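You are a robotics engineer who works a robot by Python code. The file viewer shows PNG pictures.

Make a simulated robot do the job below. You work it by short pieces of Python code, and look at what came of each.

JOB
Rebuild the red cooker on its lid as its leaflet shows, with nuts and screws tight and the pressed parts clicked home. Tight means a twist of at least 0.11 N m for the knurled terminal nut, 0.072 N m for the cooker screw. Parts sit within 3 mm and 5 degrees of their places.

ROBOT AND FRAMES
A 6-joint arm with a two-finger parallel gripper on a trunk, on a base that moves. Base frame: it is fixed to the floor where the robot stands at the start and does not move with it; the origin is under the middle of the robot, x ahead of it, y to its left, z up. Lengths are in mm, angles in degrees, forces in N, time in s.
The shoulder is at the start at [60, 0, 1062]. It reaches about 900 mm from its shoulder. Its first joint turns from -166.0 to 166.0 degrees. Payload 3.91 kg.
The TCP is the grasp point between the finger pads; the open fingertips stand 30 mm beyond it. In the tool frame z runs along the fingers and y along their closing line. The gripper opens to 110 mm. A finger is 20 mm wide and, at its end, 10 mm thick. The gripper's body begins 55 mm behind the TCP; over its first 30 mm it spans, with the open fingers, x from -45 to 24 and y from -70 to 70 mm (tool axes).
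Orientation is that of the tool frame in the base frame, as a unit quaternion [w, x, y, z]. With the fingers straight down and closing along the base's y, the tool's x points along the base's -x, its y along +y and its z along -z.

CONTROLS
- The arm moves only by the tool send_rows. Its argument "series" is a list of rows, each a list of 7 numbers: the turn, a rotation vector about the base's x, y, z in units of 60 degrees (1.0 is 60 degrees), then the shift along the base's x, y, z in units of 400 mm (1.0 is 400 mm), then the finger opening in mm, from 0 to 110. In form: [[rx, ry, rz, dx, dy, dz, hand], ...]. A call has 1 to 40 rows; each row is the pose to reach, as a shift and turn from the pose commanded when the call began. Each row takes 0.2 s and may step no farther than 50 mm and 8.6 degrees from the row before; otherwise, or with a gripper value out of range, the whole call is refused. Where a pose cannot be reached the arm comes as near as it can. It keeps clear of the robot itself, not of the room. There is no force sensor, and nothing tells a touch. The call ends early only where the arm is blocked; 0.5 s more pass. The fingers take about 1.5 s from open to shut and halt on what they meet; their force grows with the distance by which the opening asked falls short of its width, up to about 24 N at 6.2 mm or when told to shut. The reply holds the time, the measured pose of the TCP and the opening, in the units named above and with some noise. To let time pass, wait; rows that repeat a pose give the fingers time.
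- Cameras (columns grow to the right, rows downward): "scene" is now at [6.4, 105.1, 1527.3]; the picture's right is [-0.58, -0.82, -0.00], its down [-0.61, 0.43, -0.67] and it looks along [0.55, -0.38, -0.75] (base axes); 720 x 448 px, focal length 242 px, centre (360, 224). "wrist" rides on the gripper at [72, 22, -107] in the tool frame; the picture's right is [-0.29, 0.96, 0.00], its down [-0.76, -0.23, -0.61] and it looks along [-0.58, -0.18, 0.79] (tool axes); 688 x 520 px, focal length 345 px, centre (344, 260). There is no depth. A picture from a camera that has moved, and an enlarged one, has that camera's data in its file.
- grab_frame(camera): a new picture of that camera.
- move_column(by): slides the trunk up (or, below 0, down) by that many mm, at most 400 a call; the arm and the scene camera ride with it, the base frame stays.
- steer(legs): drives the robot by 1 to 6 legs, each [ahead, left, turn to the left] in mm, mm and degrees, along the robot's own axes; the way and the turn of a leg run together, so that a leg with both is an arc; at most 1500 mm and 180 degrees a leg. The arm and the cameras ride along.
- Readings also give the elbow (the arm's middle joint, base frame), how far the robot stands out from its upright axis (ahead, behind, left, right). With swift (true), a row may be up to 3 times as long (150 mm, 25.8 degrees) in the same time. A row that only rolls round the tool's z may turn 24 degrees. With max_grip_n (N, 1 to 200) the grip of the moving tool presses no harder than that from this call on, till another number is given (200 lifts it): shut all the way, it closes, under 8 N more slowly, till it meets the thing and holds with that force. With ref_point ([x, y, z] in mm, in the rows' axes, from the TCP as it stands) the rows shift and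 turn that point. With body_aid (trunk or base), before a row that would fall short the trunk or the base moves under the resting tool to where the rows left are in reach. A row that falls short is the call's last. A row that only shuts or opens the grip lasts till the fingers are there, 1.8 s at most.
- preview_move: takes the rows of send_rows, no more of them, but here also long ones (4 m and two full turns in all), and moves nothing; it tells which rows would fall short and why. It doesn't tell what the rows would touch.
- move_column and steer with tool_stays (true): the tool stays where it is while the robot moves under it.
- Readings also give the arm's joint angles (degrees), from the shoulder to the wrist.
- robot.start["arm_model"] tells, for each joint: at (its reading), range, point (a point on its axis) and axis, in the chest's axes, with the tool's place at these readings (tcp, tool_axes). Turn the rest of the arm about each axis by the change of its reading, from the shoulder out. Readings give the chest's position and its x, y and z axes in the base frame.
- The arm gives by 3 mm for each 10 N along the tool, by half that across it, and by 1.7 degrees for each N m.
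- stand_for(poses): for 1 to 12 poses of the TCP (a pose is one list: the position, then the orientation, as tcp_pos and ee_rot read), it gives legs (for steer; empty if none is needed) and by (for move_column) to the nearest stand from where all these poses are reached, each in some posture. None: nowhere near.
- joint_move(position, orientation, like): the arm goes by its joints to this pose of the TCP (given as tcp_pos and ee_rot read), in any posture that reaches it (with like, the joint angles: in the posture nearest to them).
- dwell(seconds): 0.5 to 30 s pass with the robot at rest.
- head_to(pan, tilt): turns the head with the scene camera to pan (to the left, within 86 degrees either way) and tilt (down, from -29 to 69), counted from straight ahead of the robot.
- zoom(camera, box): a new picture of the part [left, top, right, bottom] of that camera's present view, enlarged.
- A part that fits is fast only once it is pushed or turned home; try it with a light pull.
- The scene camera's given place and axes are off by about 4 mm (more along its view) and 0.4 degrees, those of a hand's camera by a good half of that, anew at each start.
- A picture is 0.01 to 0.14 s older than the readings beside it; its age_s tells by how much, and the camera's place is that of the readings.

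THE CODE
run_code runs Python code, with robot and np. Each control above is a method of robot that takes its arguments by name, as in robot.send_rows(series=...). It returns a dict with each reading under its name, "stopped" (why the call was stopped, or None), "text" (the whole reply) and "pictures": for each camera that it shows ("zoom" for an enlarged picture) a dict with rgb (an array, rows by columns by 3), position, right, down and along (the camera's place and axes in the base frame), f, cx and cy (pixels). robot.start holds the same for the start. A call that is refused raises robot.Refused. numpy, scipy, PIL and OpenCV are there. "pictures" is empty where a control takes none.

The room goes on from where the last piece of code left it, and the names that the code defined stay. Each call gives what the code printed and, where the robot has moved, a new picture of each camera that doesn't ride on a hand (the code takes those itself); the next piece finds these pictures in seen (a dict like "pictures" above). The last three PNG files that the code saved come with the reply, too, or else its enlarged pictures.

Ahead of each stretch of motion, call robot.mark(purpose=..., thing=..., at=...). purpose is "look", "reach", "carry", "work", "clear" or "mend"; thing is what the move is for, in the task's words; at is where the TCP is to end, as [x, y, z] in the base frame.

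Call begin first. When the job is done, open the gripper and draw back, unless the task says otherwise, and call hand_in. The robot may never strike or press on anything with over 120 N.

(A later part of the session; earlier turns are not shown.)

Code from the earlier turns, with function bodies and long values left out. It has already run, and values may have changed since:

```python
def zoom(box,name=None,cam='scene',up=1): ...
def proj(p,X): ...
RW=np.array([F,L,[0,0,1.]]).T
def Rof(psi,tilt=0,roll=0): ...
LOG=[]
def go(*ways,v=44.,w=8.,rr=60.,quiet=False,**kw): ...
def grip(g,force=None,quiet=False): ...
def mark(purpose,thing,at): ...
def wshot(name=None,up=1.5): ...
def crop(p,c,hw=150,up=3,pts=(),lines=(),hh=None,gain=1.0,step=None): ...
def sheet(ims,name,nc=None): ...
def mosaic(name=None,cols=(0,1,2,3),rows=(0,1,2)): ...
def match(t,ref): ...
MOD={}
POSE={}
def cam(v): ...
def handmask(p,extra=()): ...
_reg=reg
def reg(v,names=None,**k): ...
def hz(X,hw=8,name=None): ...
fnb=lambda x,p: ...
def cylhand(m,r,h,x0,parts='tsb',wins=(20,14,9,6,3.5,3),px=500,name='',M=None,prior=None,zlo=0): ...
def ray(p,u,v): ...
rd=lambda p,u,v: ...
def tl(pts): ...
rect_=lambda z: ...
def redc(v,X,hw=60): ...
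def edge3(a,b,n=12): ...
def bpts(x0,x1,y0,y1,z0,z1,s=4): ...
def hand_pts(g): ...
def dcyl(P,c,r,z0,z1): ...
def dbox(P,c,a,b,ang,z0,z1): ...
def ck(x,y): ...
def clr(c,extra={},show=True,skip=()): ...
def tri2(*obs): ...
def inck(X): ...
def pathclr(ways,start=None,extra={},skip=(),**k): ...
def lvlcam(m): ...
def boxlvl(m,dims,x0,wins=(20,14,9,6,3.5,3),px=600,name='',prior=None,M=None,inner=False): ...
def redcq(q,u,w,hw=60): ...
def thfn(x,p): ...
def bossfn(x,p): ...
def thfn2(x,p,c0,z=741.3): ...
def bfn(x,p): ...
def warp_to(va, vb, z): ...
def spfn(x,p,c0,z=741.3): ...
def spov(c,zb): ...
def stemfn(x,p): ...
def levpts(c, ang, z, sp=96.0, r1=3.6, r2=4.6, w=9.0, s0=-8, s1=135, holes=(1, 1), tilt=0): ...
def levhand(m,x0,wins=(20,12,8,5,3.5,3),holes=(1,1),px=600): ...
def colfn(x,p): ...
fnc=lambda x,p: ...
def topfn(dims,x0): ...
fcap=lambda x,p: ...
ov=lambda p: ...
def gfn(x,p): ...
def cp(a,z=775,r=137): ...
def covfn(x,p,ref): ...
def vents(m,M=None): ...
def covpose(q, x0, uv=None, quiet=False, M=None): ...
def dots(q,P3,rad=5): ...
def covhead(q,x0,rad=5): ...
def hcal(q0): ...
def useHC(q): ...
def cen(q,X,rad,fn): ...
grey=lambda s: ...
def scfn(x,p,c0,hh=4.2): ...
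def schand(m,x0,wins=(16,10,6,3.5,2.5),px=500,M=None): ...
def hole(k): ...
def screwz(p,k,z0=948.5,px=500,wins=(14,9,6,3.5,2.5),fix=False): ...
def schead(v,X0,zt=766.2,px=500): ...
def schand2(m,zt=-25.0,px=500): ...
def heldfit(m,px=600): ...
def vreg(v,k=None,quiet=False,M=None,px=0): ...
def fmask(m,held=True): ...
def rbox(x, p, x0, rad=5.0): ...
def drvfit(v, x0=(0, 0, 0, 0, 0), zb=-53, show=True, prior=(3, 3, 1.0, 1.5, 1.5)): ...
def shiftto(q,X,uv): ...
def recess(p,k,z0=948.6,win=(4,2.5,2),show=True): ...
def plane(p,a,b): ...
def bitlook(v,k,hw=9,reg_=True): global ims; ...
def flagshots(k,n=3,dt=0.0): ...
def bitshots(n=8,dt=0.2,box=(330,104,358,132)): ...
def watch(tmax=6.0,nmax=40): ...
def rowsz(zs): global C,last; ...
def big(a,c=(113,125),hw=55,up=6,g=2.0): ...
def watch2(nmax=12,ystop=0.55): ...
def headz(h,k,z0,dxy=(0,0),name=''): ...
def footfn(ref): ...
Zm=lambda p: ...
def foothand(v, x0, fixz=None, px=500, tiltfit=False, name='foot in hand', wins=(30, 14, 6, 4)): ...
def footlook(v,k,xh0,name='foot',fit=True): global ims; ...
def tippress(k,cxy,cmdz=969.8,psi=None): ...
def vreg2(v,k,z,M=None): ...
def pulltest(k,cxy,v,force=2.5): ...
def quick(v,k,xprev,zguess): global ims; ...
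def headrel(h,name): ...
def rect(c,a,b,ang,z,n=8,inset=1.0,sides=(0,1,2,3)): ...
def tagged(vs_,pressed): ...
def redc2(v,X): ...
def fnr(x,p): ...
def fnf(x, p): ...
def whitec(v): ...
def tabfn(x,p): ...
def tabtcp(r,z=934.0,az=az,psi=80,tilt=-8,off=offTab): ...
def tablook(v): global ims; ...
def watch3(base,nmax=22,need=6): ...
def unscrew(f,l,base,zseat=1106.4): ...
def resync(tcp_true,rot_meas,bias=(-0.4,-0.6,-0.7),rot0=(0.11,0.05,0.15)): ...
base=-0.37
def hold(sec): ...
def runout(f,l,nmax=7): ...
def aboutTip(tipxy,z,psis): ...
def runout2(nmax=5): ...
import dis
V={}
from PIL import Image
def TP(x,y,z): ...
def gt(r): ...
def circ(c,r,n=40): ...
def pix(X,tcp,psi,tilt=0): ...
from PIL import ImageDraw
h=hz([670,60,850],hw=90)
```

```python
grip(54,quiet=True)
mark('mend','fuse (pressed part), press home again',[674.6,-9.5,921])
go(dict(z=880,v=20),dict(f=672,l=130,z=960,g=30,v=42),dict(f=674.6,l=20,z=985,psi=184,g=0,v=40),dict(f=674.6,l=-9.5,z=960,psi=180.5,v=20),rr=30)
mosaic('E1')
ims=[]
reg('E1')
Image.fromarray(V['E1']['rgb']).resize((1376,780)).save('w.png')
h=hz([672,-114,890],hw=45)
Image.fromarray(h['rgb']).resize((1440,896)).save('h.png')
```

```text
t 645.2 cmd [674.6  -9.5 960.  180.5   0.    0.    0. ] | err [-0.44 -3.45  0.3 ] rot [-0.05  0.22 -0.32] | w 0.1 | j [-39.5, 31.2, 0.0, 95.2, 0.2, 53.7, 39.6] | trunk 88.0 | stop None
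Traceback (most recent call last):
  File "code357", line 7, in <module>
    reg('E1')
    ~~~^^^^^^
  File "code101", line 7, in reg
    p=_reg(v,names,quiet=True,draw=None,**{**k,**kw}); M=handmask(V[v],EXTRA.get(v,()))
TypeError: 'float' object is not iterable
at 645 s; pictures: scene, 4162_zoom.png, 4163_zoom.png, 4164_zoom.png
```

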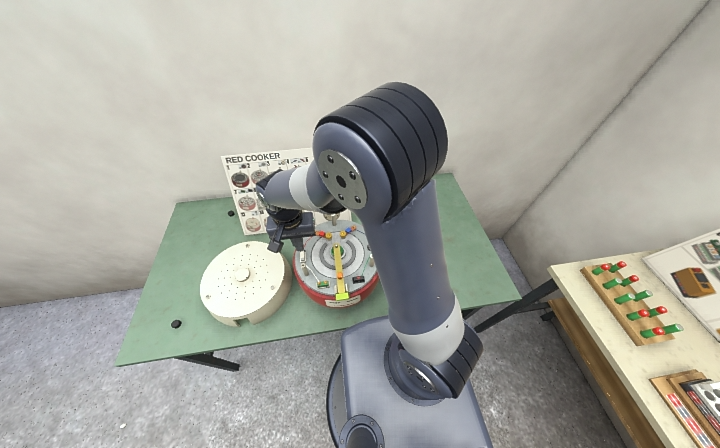

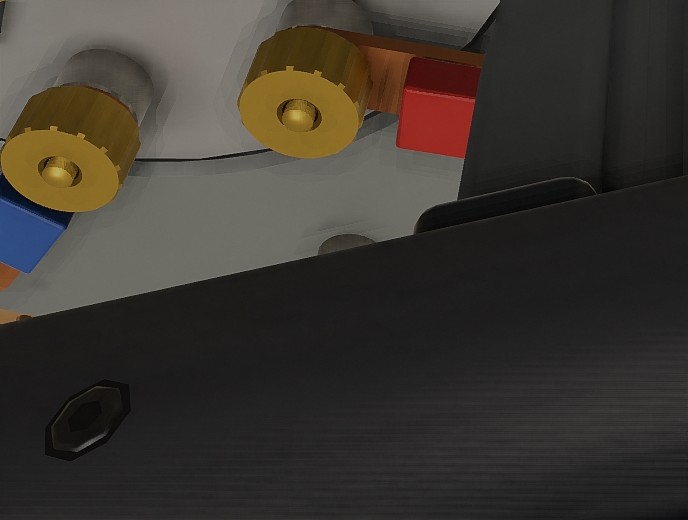

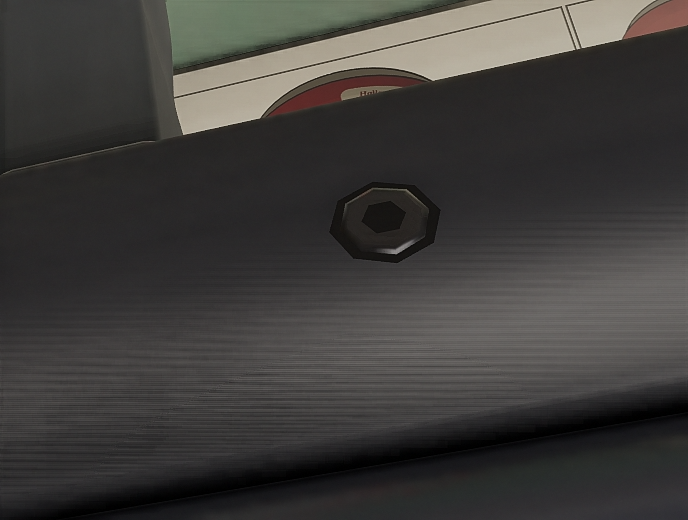

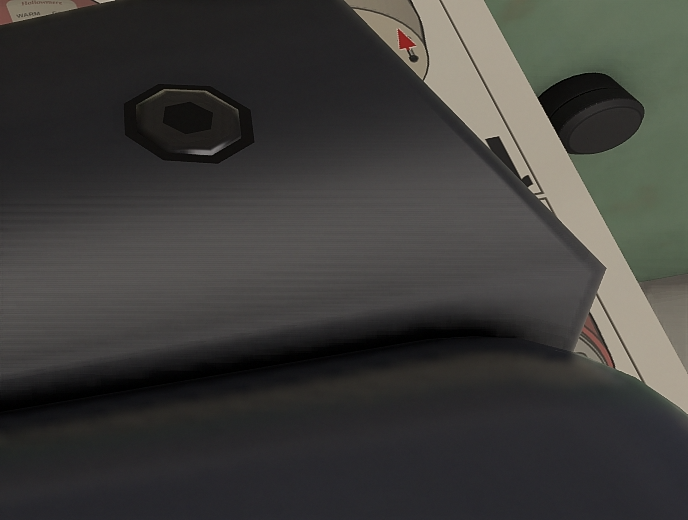

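```python
import traceback
try: reg('E1')
except Exception: print(traceback.format_exc())
print(_reg, handmask)
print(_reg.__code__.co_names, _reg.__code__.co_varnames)
Image.fromarray(V['E1']['rgb']).resize((1376,780)).save('w.png')
h=hz([672,-114,890],hw=45)
Image.fromarray(h['rgb']).resize((1440,896)).save('h.png')
```

```text
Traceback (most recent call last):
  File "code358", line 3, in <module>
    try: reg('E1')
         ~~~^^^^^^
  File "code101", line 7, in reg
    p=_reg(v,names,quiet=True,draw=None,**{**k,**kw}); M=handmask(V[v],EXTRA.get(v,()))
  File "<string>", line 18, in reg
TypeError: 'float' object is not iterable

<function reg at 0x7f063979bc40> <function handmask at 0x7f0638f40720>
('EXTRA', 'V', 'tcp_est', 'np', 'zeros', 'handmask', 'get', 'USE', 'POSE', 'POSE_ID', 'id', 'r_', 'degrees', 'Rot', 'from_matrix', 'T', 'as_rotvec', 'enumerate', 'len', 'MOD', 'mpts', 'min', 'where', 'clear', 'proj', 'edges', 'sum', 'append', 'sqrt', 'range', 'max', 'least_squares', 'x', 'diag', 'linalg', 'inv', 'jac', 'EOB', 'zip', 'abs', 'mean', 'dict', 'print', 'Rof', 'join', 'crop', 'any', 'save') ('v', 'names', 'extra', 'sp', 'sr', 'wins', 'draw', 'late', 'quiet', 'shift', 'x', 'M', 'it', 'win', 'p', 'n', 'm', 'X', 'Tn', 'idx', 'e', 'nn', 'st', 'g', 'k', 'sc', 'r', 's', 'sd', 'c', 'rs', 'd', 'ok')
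at 645 s; pictures: w.png, h.png
```

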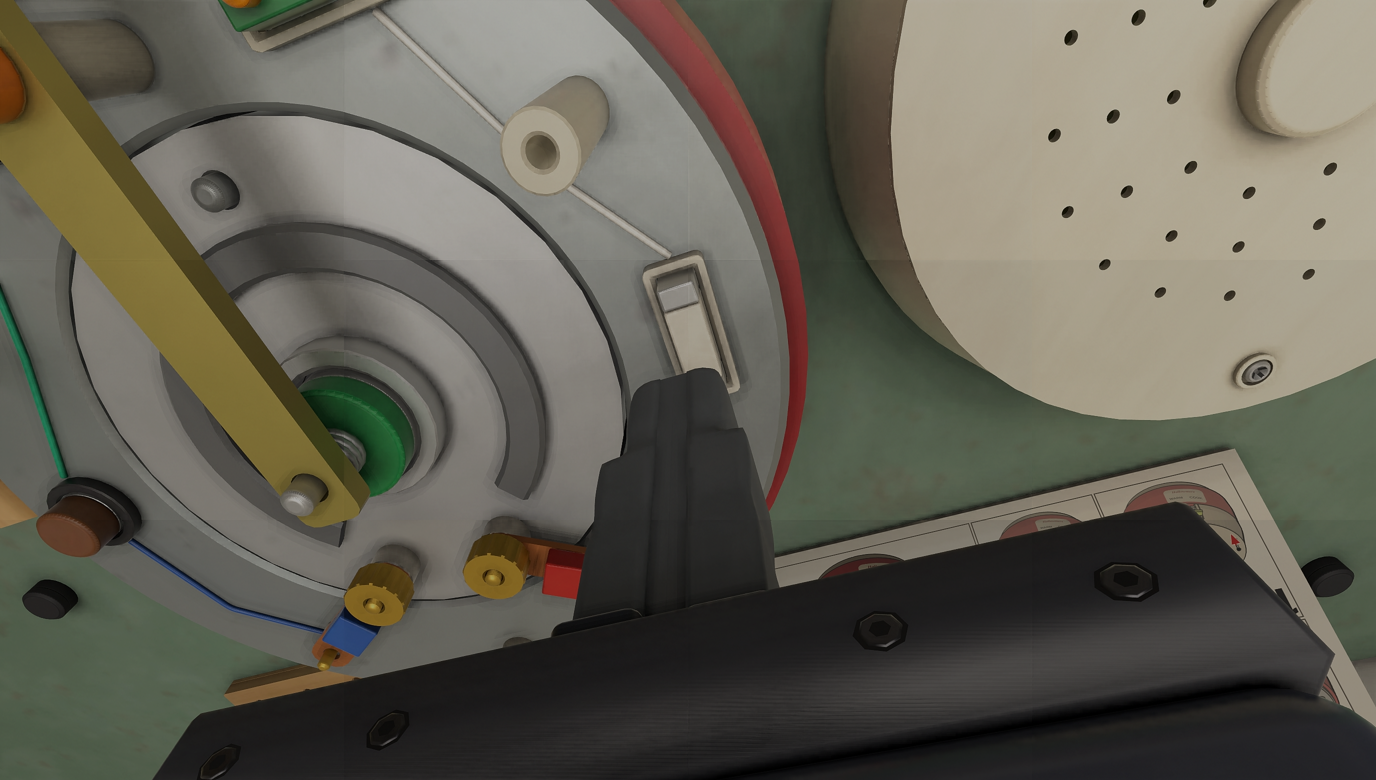

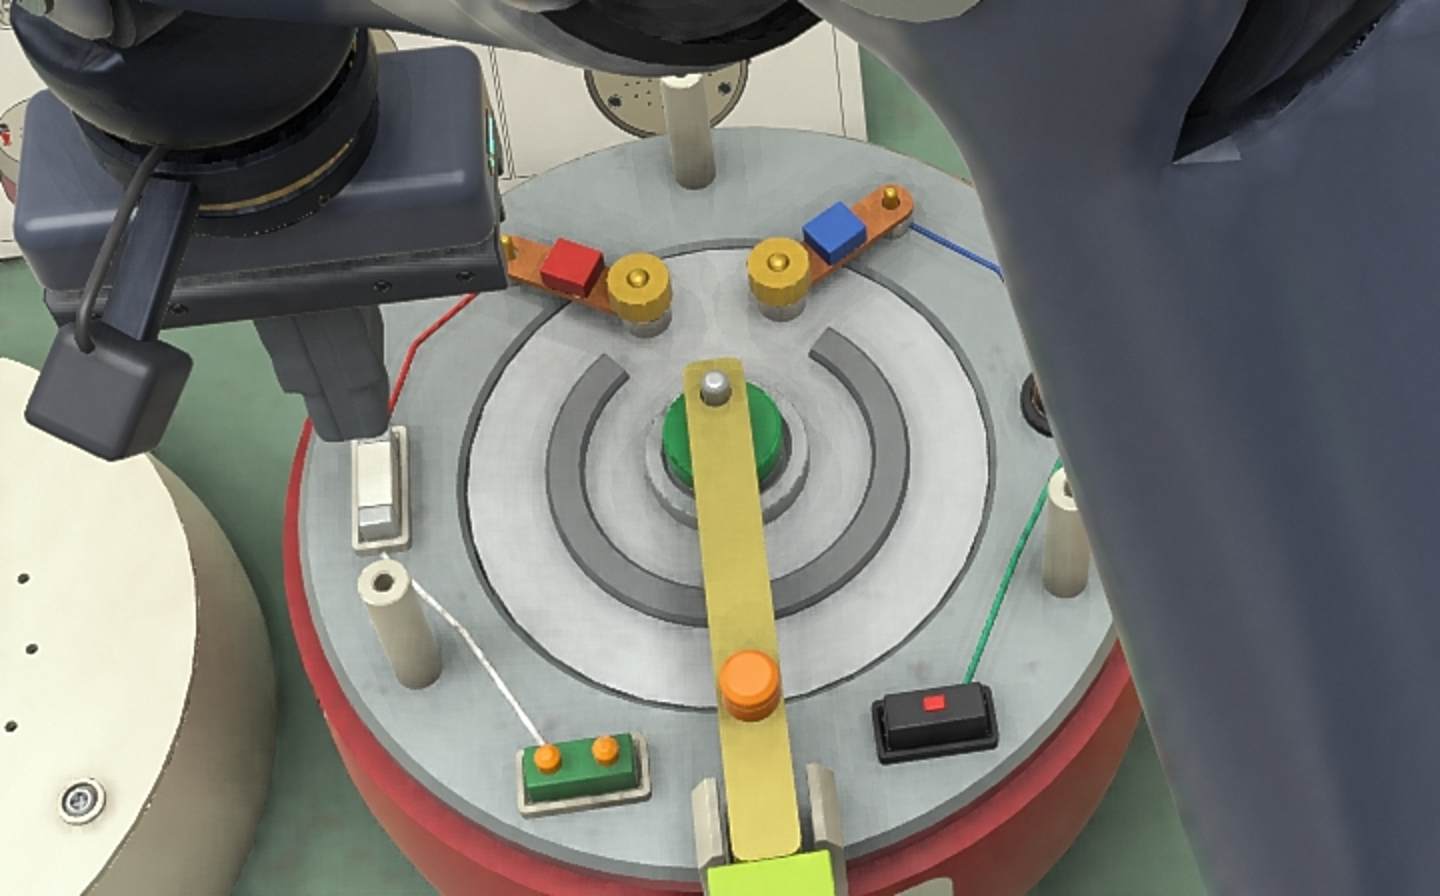

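```python
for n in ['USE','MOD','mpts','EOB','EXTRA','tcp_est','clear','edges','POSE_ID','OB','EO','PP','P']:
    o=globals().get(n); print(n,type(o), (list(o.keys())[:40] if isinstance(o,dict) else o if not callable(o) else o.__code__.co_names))
for ins in dis.get_instructions(_reg):
    if ins.positions.lineno in (17,18,19): print(ins.positions.lineno,ins.opname,ins.argrepr,end=' | ')
```

```text
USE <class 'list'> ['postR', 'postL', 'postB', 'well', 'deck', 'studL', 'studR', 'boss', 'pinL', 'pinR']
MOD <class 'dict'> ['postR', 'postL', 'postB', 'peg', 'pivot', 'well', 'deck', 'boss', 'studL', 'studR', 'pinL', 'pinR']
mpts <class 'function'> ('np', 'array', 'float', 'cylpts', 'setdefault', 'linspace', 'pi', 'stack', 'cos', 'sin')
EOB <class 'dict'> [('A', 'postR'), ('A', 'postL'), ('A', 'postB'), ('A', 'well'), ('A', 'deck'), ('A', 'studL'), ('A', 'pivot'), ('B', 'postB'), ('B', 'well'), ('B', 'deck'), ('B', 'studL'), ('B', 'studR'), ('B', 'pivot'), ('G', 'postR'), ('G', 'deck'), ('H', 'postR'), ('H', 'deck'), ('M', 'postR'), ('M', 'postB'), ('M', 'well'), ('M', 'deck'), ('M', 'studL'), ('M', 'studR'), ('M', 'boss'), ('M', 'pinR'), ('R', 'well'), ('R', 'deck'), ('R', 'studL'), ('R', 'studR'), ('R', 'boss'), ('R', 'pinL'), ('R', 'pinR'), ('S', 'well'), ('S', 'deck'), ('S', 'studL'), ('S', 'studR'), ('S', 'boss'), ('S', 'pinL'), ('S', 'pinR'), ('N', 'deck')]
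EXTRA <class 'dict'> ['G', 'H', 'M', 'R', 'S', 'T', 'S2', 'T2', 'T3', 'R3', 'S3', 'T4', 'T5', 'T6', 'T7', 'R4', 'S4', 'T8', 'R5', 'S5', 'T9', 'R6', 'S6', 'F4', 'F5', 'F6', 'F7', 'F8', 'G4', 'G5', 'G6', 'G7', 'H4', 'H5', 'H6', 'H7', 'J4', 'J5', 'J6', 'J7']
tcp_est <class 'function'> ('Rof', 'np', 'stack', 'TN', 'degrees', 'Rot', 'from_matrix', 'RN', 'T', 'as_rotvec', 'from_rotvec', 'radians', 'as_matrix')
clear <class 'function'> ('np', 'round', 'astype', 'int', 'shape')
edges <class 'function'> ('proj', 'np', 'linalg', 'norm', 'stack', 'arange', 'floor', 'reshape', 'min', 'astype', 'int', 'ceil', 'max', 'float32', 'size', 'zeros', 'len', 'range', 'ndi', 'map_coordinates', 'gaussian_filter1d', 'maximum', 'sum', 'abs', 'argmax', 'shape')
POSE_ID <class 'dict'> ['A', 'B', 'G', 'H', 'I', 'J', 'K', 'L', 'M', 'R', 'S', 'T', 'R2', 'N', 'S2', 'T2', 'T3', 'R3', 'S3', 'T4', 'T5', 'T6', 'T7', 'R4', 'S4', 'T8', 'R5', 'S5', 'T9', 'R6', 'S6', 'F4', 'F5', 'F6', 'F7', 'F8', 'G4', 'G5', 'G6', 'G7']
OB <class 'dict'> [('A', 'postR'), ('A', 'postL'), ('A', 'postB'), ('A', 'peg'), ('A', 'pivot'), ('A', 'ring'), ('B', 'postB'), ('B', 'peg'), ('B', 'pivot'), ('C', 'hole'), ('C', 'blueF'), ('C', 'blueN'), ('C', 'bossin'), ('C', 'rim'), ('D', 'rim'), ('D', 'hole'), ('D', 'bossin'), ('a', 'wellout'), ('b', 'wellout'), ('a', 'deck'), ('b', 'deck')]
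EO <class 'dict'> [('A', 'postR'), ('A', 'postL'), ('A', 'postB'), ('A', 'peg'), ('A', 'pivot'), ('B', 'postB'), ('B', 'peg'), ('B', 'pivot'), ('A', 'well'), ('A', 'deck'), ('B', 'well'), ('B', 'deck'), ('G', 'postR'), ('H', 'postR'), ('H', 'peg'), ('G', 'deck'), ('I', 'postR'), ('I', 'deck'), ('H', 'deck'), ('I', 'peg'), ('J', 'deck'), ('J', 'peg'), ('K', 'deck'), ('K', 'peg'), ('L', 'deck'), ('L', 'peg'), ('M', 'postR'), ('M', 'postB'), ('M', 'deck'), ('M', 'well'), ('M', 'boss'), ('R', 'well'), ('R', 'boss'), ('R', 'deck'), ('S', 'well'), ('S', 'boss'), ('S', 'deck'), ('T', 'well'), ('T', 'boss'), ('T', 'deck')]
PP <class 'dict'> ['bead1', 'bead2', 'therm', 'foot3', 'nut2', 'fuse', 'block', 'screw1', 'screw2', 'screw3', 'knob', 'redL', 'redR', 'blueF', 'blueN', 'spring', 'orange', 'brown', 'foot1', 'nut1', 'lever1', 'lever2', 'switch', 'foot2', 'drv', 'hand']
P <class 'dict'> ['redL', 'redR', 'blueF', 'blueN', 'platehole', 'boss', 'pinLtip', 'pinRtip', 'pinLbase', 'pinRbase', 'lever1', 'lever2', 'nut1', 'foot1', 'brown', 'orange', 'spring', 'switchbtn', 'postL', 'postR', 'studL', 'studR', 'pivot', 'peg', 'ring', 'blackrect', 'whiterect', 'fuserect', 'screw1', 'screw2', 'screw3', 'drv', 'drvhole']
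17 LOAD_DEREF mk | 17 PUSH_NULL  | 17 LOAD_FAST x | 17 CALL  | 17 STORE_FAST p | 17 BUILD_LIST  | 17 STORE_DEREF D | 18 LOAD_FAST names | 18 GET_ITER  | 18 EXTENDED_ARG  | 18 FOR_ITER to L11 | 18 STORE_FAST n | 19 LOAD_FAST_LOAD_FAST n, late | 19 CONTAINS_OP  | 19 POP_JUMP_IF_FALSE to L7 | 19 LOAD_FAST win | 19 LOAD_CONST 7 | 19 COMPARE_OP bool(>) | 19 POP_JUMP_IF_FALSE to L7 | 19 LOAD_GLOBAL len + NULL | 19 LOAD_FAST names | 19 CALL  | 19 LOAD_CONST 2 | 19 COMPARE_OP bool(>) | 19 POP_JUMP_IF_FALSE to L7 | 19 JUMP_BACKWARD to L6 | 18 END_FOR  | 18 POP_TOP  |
at 645 s; pictures: none, as the robot has not moved
```

```python
print(base)
for ins in dis.get_instructions(reg):
    if ins.positions.lineno and ins.positions.lineno<=4: print(ins.positions.lineno,ins.opname,ins.argrepr,end=' | ')
base=['postR','postL','postB','well','deck','studL','studR','boss']
print()
print(MOD)
q=reg('E1',names=['postL','well','deck','boss'])
```

```text
-0.37
3 RESUME  | 4 LOAD_FAST names | 4 COPY  | 4 TO_BOOL  | 4 POP_JUMP_IF_TRUE to L1 | 4 POP_TOP  | 4 LOAD_GLOBAL base | 4 STORE_FAST_LOAD_FAST names, k | 4 LOAD_ATTR pop + NULL|self | 4 LOAD_CONST 'quiet' | 4 LOAD_CONST False | 4 CALL  | 4 STORE_FAST_LOAD_FAST quiet, k | 4 LOAD_ATTR pop + NULL|self | 4 LOAD_CONST 'draw' | 4 LOAD_CONST 'r.png' | 4 CALL  | 4 STORE_FAST draw | 4 LOAD_CONST None | 4 STORE_FAST bestq | 
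{'postR': {'x': array([ 618.68, -210.32,  936.37,    2.66]), 'pol': 1, 'r0': np.float64(2.6632305393229525)}, 'postL': {'x': array([615.76, -20.06, 936.37,   2.65]), 'pol': 1, 'r0': np.float64(2.655963993203773)}, 'postB': {'x': array([ 781.96, -112.7 ,  936.38,    2.65]), 'pol': 1, 'r0': np.float64(2.6524058031550077)}, 'peg': {'x': array([ 606.02, -115.33,  884.3 ,    2.12]), 'pol': -1, 'win': 4, 'sig': 0.7}, 'pivot': {'x': array([ 576.16, -115.79,  927.68,    1.9 ]), 'pol': -1, 'win': 4, 'sig': 0.7, 'r0': np.float64(1.901989291828312)}, 'well': {'x': array([ 672.12, -114.35,  881.4 ,   82.61]), 'pol': 1, 'win': 6, 'sig': 0.7, 'r0': np.float64(82.66115069811066)}, 'deck': {'x': array([ 672.11, -114.33,  881.39,  127.74]), 'win': 6, 'sig': 1.0, 'pol': -1, 'r0': np.float64(127.80325712971917)}, 'boss': {'x': array([ 671.65, -114.75,  889.4 ,   19.92]), 'pol': 1, 'win': 8, 'sig': 0.5, 'r0': np.float64(19.9)}, 'studL': {'x': array([751.05, -51.26,   2.15, 892.5 , 899.31]), 'parts': 'st', 'sig': 0.3, 'maxwin': 12}, 'studR': {'x': array([ 752.92, -175.04,    2.16,  892.5 ,  899.32]), 'parts': 'st', 'sig': 0.3, 'maxwin': 12}, 'pinL': {'x': array([726.92, -91.32,   2.48, 879.73, 904.46]), 'parts': 'sbt', 'sig': 0.3, 'maxwin': 14}, 'pinR': {'x': array([ 727.85, -136.3 ,    2.47,  879.45,  904.2 ]), 'parts': 'sbt', 'sig': 0.3, 'maxwin': 14}}
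E1 tcp [674.13 -11.46 960.12] true-cmd [-0.47 -1.96  0.12] rot [-0.1  -0.   -0.31] sd [0.04 0.07 0.27] | postL 30/30 0.2 well 71/78 1.1 deck 20/30 0.5 boss 32/33 0.4
at 645 s; pictures: r.png
```

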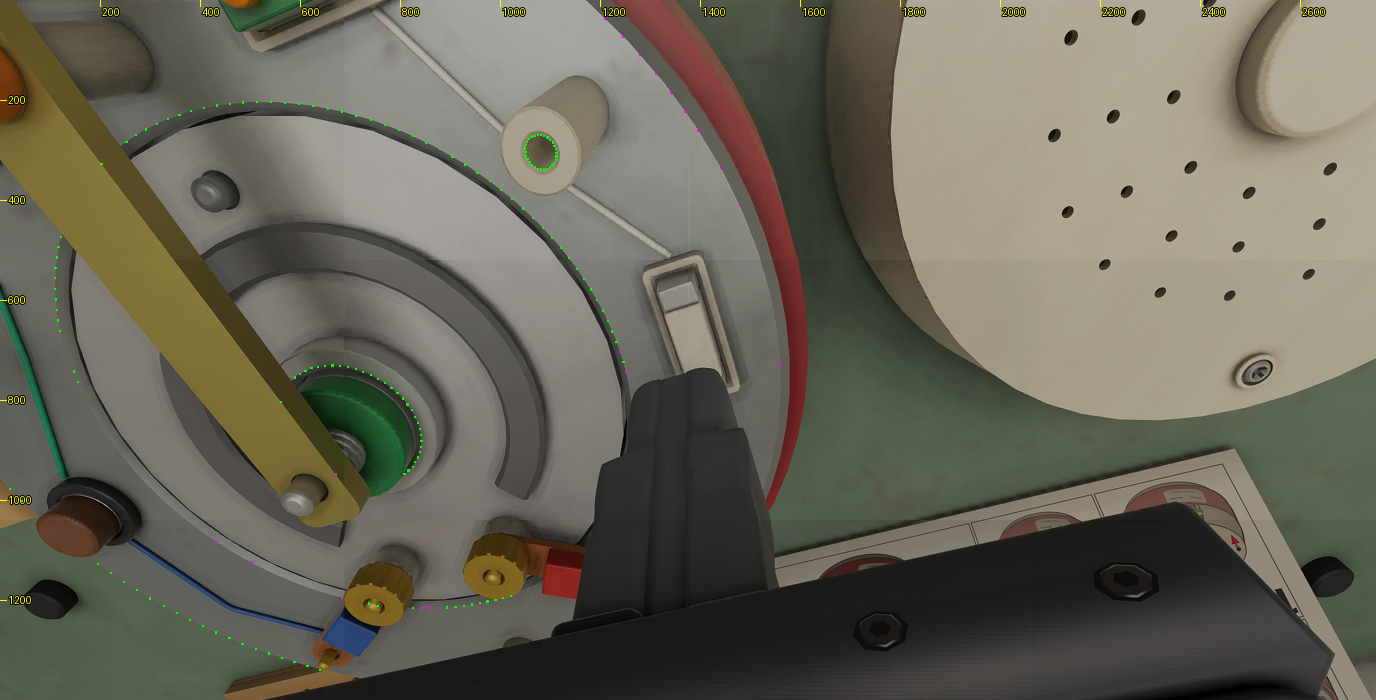

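```python
go(dict(l=-9.0,z=929,v=12),dict(z=914.5,v=2.5))
mosaic('E2'); reg('E2',names=['postL','well','deck','boss'],draw=None)
go(dict(z=930,v=6),dict(z=960,l=-11,v=14))
mosaic('E3'); reg('E3',names=['postL','well','deck','boss'],draw=None)
X=[662,-9.5,888]
ims=[crop(cam(v),X,hw=110,up=3,step=50) for v in ('E1','E2','E3')]
sheet(ims,'a.png')
```

```text
t 647.3 cmd [674.6  -9.  914.5 180.5   0.    0.    0. ] | err [ 0.34 -0.86  8.2 ] rot [ 0.08  0.14 -0.32] | w 0.1 | j [-39.7, 35.8, 0.0, 96.1, 0.3, 48.1, 39.7] | trunk 88.0 | stop None
E2 tcp [674.28  -9.13 921.51] true-cmd [-0.32 -0.13  7.01] rot [ 0.5   0.28 -0.04] sd [0.05 0.06 0.16] | postL 30/30 0.6 well 6/8 1.4 deck 19/19 0.5 boss 11/14 0.7
t 649.2 cmd [674.6 -11.  960.  180.5   0.    0.    0. ] | err [ 0.53 -0.33 -0.7 ] rot [-0.05  0.22 -0.32] | w 0.1 | j [-39.6, 31.3, 0.0, 95.2, 0.2, 53.5, 39.6] | trunk 88.0 | stop None
E3 tcp [673.78 -11.02 959.42] true-cmd [-0.82 -0.02 -0.58] rot [-0.02  0.04 -0.35] sd [0.04 0.07 0.22] | postL 30/30 0.3 well 47/63 1.1 deck 42/42 0.3 boss 34/35 0.3
at 649 s; pictures: scene, a.png
```

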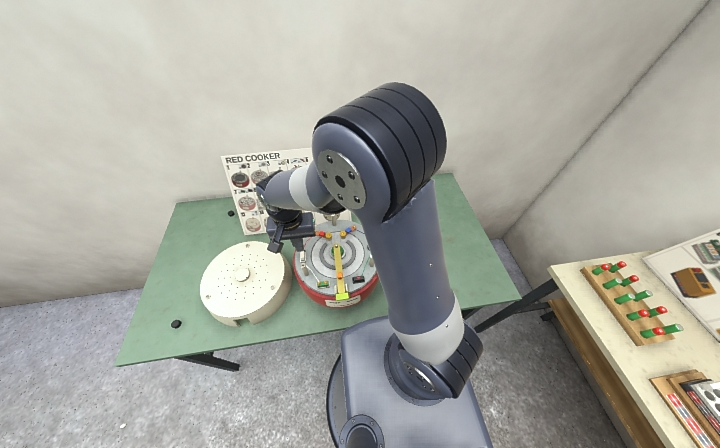

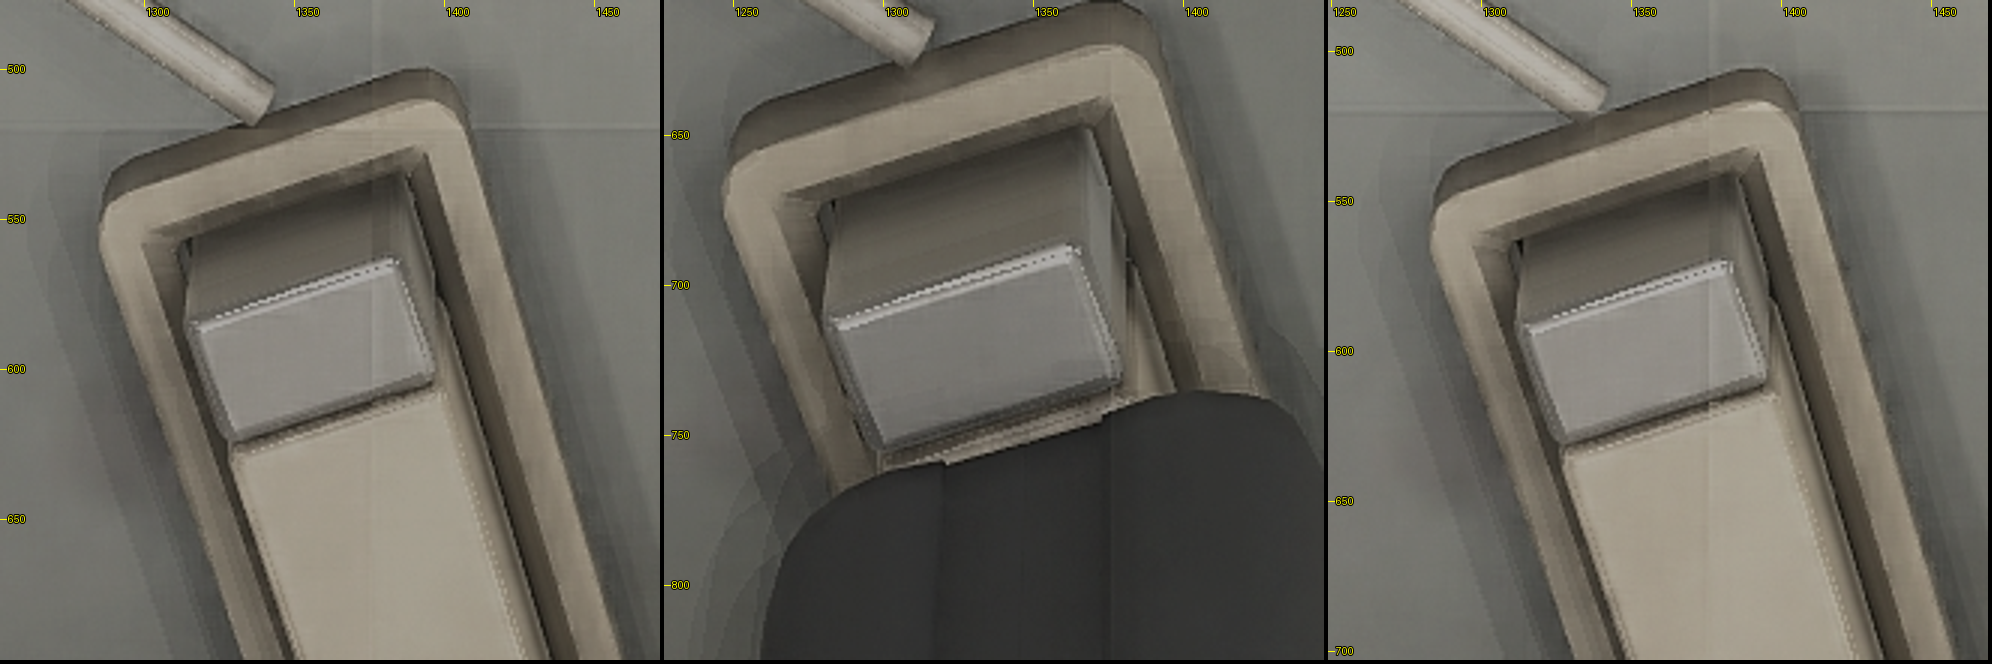

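```python
from scipy import ndimage as ndi
def profF(p,z,Fs,Ls):
    g=p['rgb'].astype(float).mean(2)
    out=[]
    for L in Ls:
        X=np.c_[Fs,np.full(len(Fs),L)+ (Fs-674.6)*np.tan(np.radians(0.7)),np.full(len(Fs),z)]
        X[:,0]-= (L+9.5)*np.tan(np.radians(0.7))
        uv=proj(p,X); out.append(ndi.map_coordinates(g,[uv[:,1]-0.5,uv[:,0]-0.5],order=1))
    return np.mean(out,0)
Fs=np.arange(648,672,0.02)
def plotlines(curves,xs,name,W=1800,H=500,ymax=None):
    im=Image.new('RGB',(W,H),'white'); d=ImageDraw.Draw(im); cols=['red','green','blue','black','orange','magenta']
    lo=min(c.min() for c in curves); hi=max(c.max() for c in curves)
    for x in np.arange(np.ceil(xs[0]),xs[-1],1): 
        u=(x-xs[0])/(xs[-1]-xs[0])*W; d.line([(u,0),(u,H)],fill=(220,220,220)); d.text((u+2,2),'%d'%x,fill='black')
    for c,col in zip(curves,cols):
        d.line([((x-xs[0])/(xs[-1]-xs[0])*W,H-5-(y-lo)/(hi-lo)*(H-25)) for x,y in zip(xs,c)],fill=col)
    return im
Ls=np.arange(-12.5,-6.4,0.25)
ims=[plotlines([profF(cam(v),z,Fs,Ls) for v in ('E1','E2','E3')],Fs,'') for z in (885.4,892.0)]
sheet(ims,'a.png',1)
for v in ('E1','E2','E3'): print(cam(v)['position'])
```

```text
[ 602.16   10.29 1068.79]
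[ 602.74   11.14 1030.75]
[ 601.92   10.64 1068.17]
at 649 s; pictures: a.png
```

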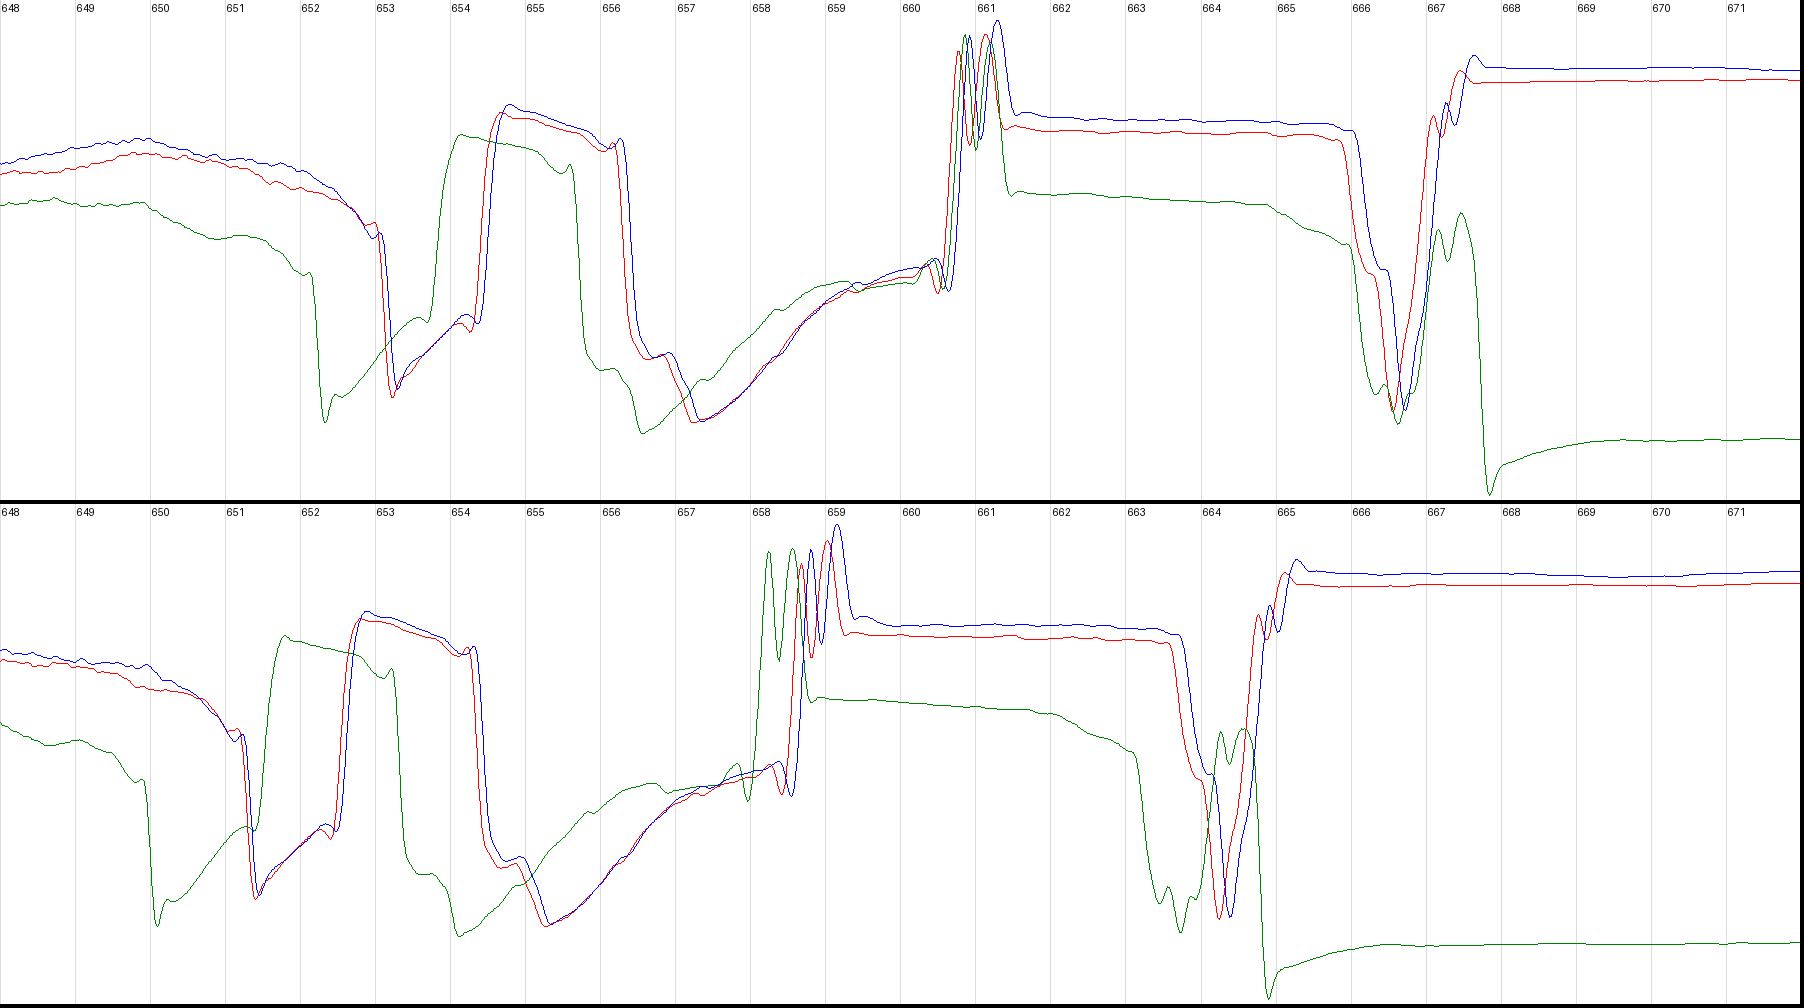

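```python
import os
fs=os.listdir('.')
print(len(fs), sorted(fs)[:20], sorted(fs)[-20:])
for n in ['F5','F6','F7','F8','K7','M6','N12','P2']: print(n, POSE.get(n))
for i,l in enumerate(LOG):
    if np.hypot(l[0][0]-674.6,l[0][1]+9.5)<6: print(i,np.round(l[0],1),np.round(l[1],1),np.round(l[2],2),l[3],l[5])
```

```text
17 ['.link', '.mark', '.new', '.shown', 'a.png', 'b.png', 'c.png', 'h.png', 'now.json', 'pics', 'printed.txt', 'r.png', 's.png', 'sc.png', 'scene.png', 'w.png', 'wrist.png'] ['.link', '.mark', '.new', '.shown', 'a.png', 'b.png', 'c.png', 'h.png', 'now.json', 'pics', 'printed.txt', 'r.png', 's.png', 'sc.png', 'scene.png', 'w.png', 'wrist.png']
F5 (array([676.27, -11.39, 923.4 ]), array([[-1.  , -0.02,  0.  ],
       [-0.02,  1.  , -0.  ],
       [-0.  , -0.  , -1.  ]]))
F6 (array([674.63,  -9.67, 920.78]), array([[-1.  , -0.01,  0.  ],
       [-0.01,  1.  , -0.  ],
       [-0.  , -0.  , -1.  ]]))
F7 (array([675.14,  -9.48, 917.89]), array([[-1.  , -0.01, -0.  ],
       [-0.01,  1.  , -0.  ],
       [ 0.  , -0.  , -1.  ]]))
F8 (array([675.12,  -9.49, 918.01]), array([[-1.  , -0.01,  0.  ],
       [-0.01,  1.  , -0.  ],
       [-0.  , -0.  , -1.  ]]))
K7 (array([ 671.95, -115.36,  920.13]), array([[-1.  , -0.02, -0.  ],
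       [-0.02,  1.  ,  0.  ],
       [ 0.  ,  0.  , -1.  ]]))
M6 (array([ 614.62, -114.94,  944.24]), array([[-1.  , -0.02, -0.  ],
       [-0.02,  1.  ,  0.  ],
       [ 0.  ,  0.  , -1.  ]]))
N12 (array([ 575.66, -115.37,  970.7 ]), array([[-1.  , -0.02,  0.  ],
       [-0.02,  1.  , -0.01],
       [-0.  , -0.01, -1.  ]]))
P2 (array([ 672.88, -114.51,  957.76]), array([[-1.  , -0.02,  0.  ],
       [-0.02,  1.  ,  0.  ],
       [-0.  ,  0.  , -1.  ]]))
120 [675.1  -9.5 940.  180.8   0.    0.    0. ] [675.3  -8.4 939.1] [0.   0.   0.02] 8.8 251.5
121 [675.8 -10.4 924.8 180.6   0.    0.    0. ] [677.7 -11.5 922.6] [-0.11 -0.03  0.27] 8.8 252.5
122 [675.1  -9.1 920.3 180.5   0.    0.    0. ] [675.5 -10.9 920.5] [-0.03  0.11 -0.1 ] 8.8 253.4
123 [675.3  -9.2 912.  180.5   0.    0.    0. ] [675.4  -9.7 917.3] [-0.14  0.08 -0.1 ] 8.8 254.6
124 [675.3  -9.2 919.6 180.5   0.    0.    0. ] [675.3  -9.8 917.3] [ 0.   0.  -0.1] 8.8 255.6
125 [675.3  -9.2 918.6 180.5   0.    0.   20. ] [676.8  -9.6 919.3] [-0.03  0.11 -0.1 ] 20.1 256.3
348 [674.6  -9.5 960.  180.5   0.    0.    0. ] [674.2 -13.  960.3] [-0.05  0.22 -0.32] 0.1 645.2
349 [674.6  -9.  914.5 180.5   0.    0.    0. ] [674.9  -9.9 922.7] [ 0.08  0.14 -0.32] 0.1 647.3
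350 [674.6 -11.  960.  180.5   0.    0.    0. ] [675.1 -11.3 959.3] [-0.05  0.22 -0.32] 0.1 649.2
at 649 s; pictures: none, as the robot has not moved
```

```python
fs=sorted(os.listdir('pics'),key=lambda s:(len(s),s))
print(len(fs),fs[:10],fs[-10:])
im=Image.open('pics/'+[f for f in fs if f.endswith('zoom.png')][-1]); print(im.size,im.info)
```

```text
7632 ['002_zoom.png', '003_zoom.png', '004_zoom.png', '005_zoom.png', '006_zoom.png', '007_zoom.png', '008_zoom.png', '009_zoom.png', '011_zoom.png', '012_zoom.png'] ['4132_scene.json', '4134_scene.json', '4136_wrist.json', '4149_scene.json', '4152_wrist.json', '4165_scene.json', '4166_scene.json', '4169_wrist.json', '4183_wrist.json', '4196_scene.json']
(688, 520) {}
at 649 s; pictures: none, as the robot has not moved
```

```python
import json,re
zs=sorted([int(f.split('_')[0]) for f in fs if f.endswith('_zoom.png')])
print(json.load(open('pics/%03d_zoom.json'%zs[-1])))
ws=sorted([int(f.split('_')[0]) for f in fs if f.endswith('_wrist.png')])
print(len(ws)); print(json.load(open('pics/%03d_wrist.json'%ws[-1])))
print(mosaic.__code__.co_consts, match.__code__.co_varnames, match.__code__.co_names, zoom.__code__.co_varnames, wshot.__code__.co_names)
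print({k:v for k,v in V['E3'].items() if k!='rgb'})
```

```text
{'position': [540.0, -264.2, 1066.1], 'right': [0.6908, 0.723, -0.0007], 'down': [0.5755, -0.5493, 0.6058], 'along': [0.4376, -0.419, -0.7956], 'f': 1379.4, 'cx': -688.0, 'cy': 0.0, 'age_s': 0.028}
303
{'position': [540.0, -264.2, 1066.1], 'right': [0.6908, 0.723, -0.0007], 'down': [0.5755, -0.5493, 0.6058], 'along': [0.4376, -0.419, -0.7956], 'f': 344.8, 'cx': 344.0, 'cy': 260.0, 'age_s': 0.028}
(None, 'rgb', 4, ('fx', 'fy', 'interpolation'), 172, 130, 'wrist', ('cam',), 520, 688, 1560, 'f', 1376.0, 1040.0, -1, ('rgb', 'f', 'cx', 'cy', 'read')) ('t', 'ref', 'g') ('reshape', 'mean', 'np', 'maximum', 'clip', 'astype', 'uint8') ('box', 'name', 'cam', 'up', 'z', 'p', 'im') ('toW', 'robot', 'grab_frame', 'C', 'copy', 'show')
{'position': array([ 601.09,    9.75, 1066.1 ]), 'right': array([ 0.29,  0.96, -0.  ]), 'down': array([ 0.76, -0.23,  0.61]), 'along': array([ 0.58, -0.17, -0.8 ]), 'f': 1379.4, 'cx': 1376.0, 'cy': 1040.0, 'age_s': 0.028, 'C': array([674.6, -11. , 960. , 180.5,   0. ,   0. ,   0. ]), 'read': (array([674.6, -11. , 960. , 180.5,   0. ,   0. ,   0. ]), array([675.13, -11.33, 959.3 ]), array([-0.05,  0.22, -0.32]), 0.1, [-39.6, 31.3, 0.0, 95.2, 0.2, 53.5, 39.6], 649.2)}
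at 649 s; pictures: none, as the robot has not moved
```

```python
import cv2
def J(n,k): return json.load(open('pics/%03d_%s.json'%(n,k)))
zset=set(zs); MOS=[]
for w_ in ws:
    if all((w_+i) in zset for i in range(1,13)):
        j=J(w_,'wrist')
        if abs(J(w_+12,'zoom')['f']-4*j['f'])<2 and J(w_+12,'zoom')['cx']==-688:
            pos=RW.T@np.array(j['position']); R=RW.T@np.c_[j['right'],j['down'],j['along']]
            MOS.append((w_,pos,R))
print(len(MOS))
def rebuild(w_,name):
    j=J(w_,'wrist'); b=np.array(Image.open('pics/%03d_wrist.png'%w_).convert('RGB'))
    big_=cv2.resize(b,None,fx=4,fy=4,interpolation=cv2.INTER_CUBIC)
    for i in range(1,13):
        z=J(w_+i,'zoom'); t=np.array(Image.open('pics/%03d_zoom.png'%(w_+i)).convert('RGB'))
        x0=int(round(1376-z['cx'])); y0=int(round(1040-z['cy']))
        big_[y0:y0+520,x0:x0+688]=match(t,big_[y0:y0+520,x0:x0+688])
    p=dict(position=RW.T@np.array(j['position']),right=RW.T@np.array(j['right']),down=RW.T@np.array(j['down']),along=RW.T@np.array(j['along']),f=1379.4,cx=1376.0,cy=1040.0,rgb=big_[:1560])
    V[name]=p; return p
ctool=np.array([72,22,-107.])
for n in ['F5','F6','F7','F8','G4','G5','G6','G7','H4','H5','H6','H7','J4','J5','J6','J7','J8','K4','K7','K10','L4','M6','N12','N17','P1','P2']:
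    t,R=POSE[n]; c=t+R@ctool
    d=sorted([(round(float(np.linalg.norm(m[1]-c)),1),m[0]) for m in MOS])[:4]
    print(n,np.round(t,1),d)
```

```text
228
F5 [676.3 -11.4 923.4] [(2.1, 1478), (2.8, 1493), (3.1, 4169), (6.5, 1523)]
F6 [674.6  -9.7 920.8] [(1.1, 1493), (3.1, 4169), (3.5, 1508), (3.5, 1523)]
F7 [675.1  -9.5 917.9] [(0.6, 1523), (0.7, 1508), (3.8, 1493), (6.0, 4169)]
F8 [675.1  -9.5 918. ] [(0.7, 1523), (0.8, 1508), (3.7, 1493), (5.9, 4169)]
G4 [ 679.2 -218.4  937. ] [(1.3, 1557), (16.3, 1572), (17.7, 1602), (18.0, 1587)]
G5 [ 679.2 -218.9  920.7] [(2.0, 1572), (3.2, 1602), (3.6, 1587), (16.6, 1557)]
G6 [ 678.5 -218.6  918.7] [(2.3, 1602), (2.5, 1572), (2.5, 1587), (19.0, 1557)]
G7 [ 678.6 -218.6  918.8] [(2.3, 1602), (2.4, 1572), (2.5, 1587), (18.8, 1557)]
H4 [574.8 -65.1 939.9] [(1.7, 1640), (8.2, 1463), (16.8, 1478), (17.7, 1655)]
H5 [575.8 -65.  920.9] [(1.8, 1655), (2.1, 1670), (2.2, 1685), (6.8, 1493)]
H6 [575.6 -64.5 918.4] [(1.6, 1685), (1.7, 1670), (4.0, 1655), (7.3, 1493)]
H7 [575.7 -64.6 918.6] [(1.6, 1685), (1.7, 1670), (4.0, 1655), (7.2, 1493)]
J4 [ 586.7 -165.   939.6] [(1.6, 1737), (15.9, 3248), (16.3, 1752), (17.8, 3231)]
J5 [ 588.9 -165.1  923. ] [(2.6, 1752), (3.6, 1767), (5.7, 1782), (5.8, 1797)]
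J6 [ 586.6 -165.7  921.1] [(0.8, 1767), (3.1, 1752), (3.4, 1797), (3.5, 1782)]
J7 [ 586.7 -165.5  918.6] [(2.0, 1782), (2.0, 1797), (2.3, 1767), (5.3, 1752)]
J8 [ 586.7 -165.5  918.6] [(2.1, 1782), (2.1, 1797), (2.4, 1767), (5.3, 1752)]
K4 [ 673.3 -113.7  954.1] [(1.2, 1837), (2.2, 1975), (3.8, 2343), (5.7, 2328)]
K7 [ 671.9 -115.4  920.1] [(0.9, 1926), (1.9, 212), (2.9, 1882), (3.0, 1897)]
K10 [ 672.7 -114.3  920. ] [(0.9, 1926), (1.4, 212), (3.9, 1897), (4.0, 1882)]
L4 [ 672.4 -115.3  969.6] [(2.3, 1960), (9.9, 2328), (12.6, 2343), (14.5, 1975)]
M6 [ 614.6 -114.9  944.2] [(2.0, 2084), (9.7, 2067), (26.7, 2052), (39.4, 2206)]
N12 [ 575.7 -115.4  970.7] [(1.6, 2238), (3.3, 2118), (6.2, 2253), (6.2, 2267)]
N17 [ 576.7 -115.5  959. ] [(1.6, 2312), (2.3, 2192), (3.0, 2297), (3.2, 2148)]
P1 [ 672.3 -114.6  959.5] [(0.7, 2328), (2.9, 2343), (4.7, 1975), (5.3, 1837)]
P2 [ 672.9 -114.5  957.8] [(1.4, 2343), (2.2, 2328), (2.7, 1975), (3.4, 1837)]
at 649 s; pictures: none, as the robot has not moved
```

```python
idx=dict(F6=1493,F7=1508,F8=1523,G4=1557,G5=1572,G6=1587,G7=1602,H4=1640,H5=1655,H6=1670,H7=1685,J4=1737,J5=1752,J6=1767,J7=1782,J8=1797,K4=1837,K7=1882,K10=1926,L4=1960,M6=2084,N12=2238,N17=2312,P1=2328,P2=2343)
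for n,i in idx.items():
    p=rebuild(i,n); t,R=POSE[n]
    Lg=min(LOG[100:215],key=lambda l:np.linalg.norm(l[1]-t)+np.linalg.norm(Rof(*l[0][3:6])-R)*30)
    p['C']=Lg[0].copy(); p['read']=Lg
X=[662,-9.5,888]
ims=[crop(cam(v),X,hw=100,up=3,step=50) for v in ('F6','F7','F8','E2','E1','E3')]
sheet(ims,'a.png',3)
Fs=np.arange(648,672,0.02)
ims=[plotlines([profF(cam(v),z,Fs,Ls) for v in ('F6','F7','F8','E2')],Fs,'') for z in (885.9,892.0)]
sheet(ims,'b.png',1)
for v in ('F6','F7','F8','E2'): print(cam(v)['position'])
```

```text
[ 602.4    11.49 1029.39]
[ 603.04   11.69 1026.59]
[ 602.91   11.57 1026.65]
[ 602.74   11.14 1030.75]
at 649 s; pictures: a.png, b.png
```

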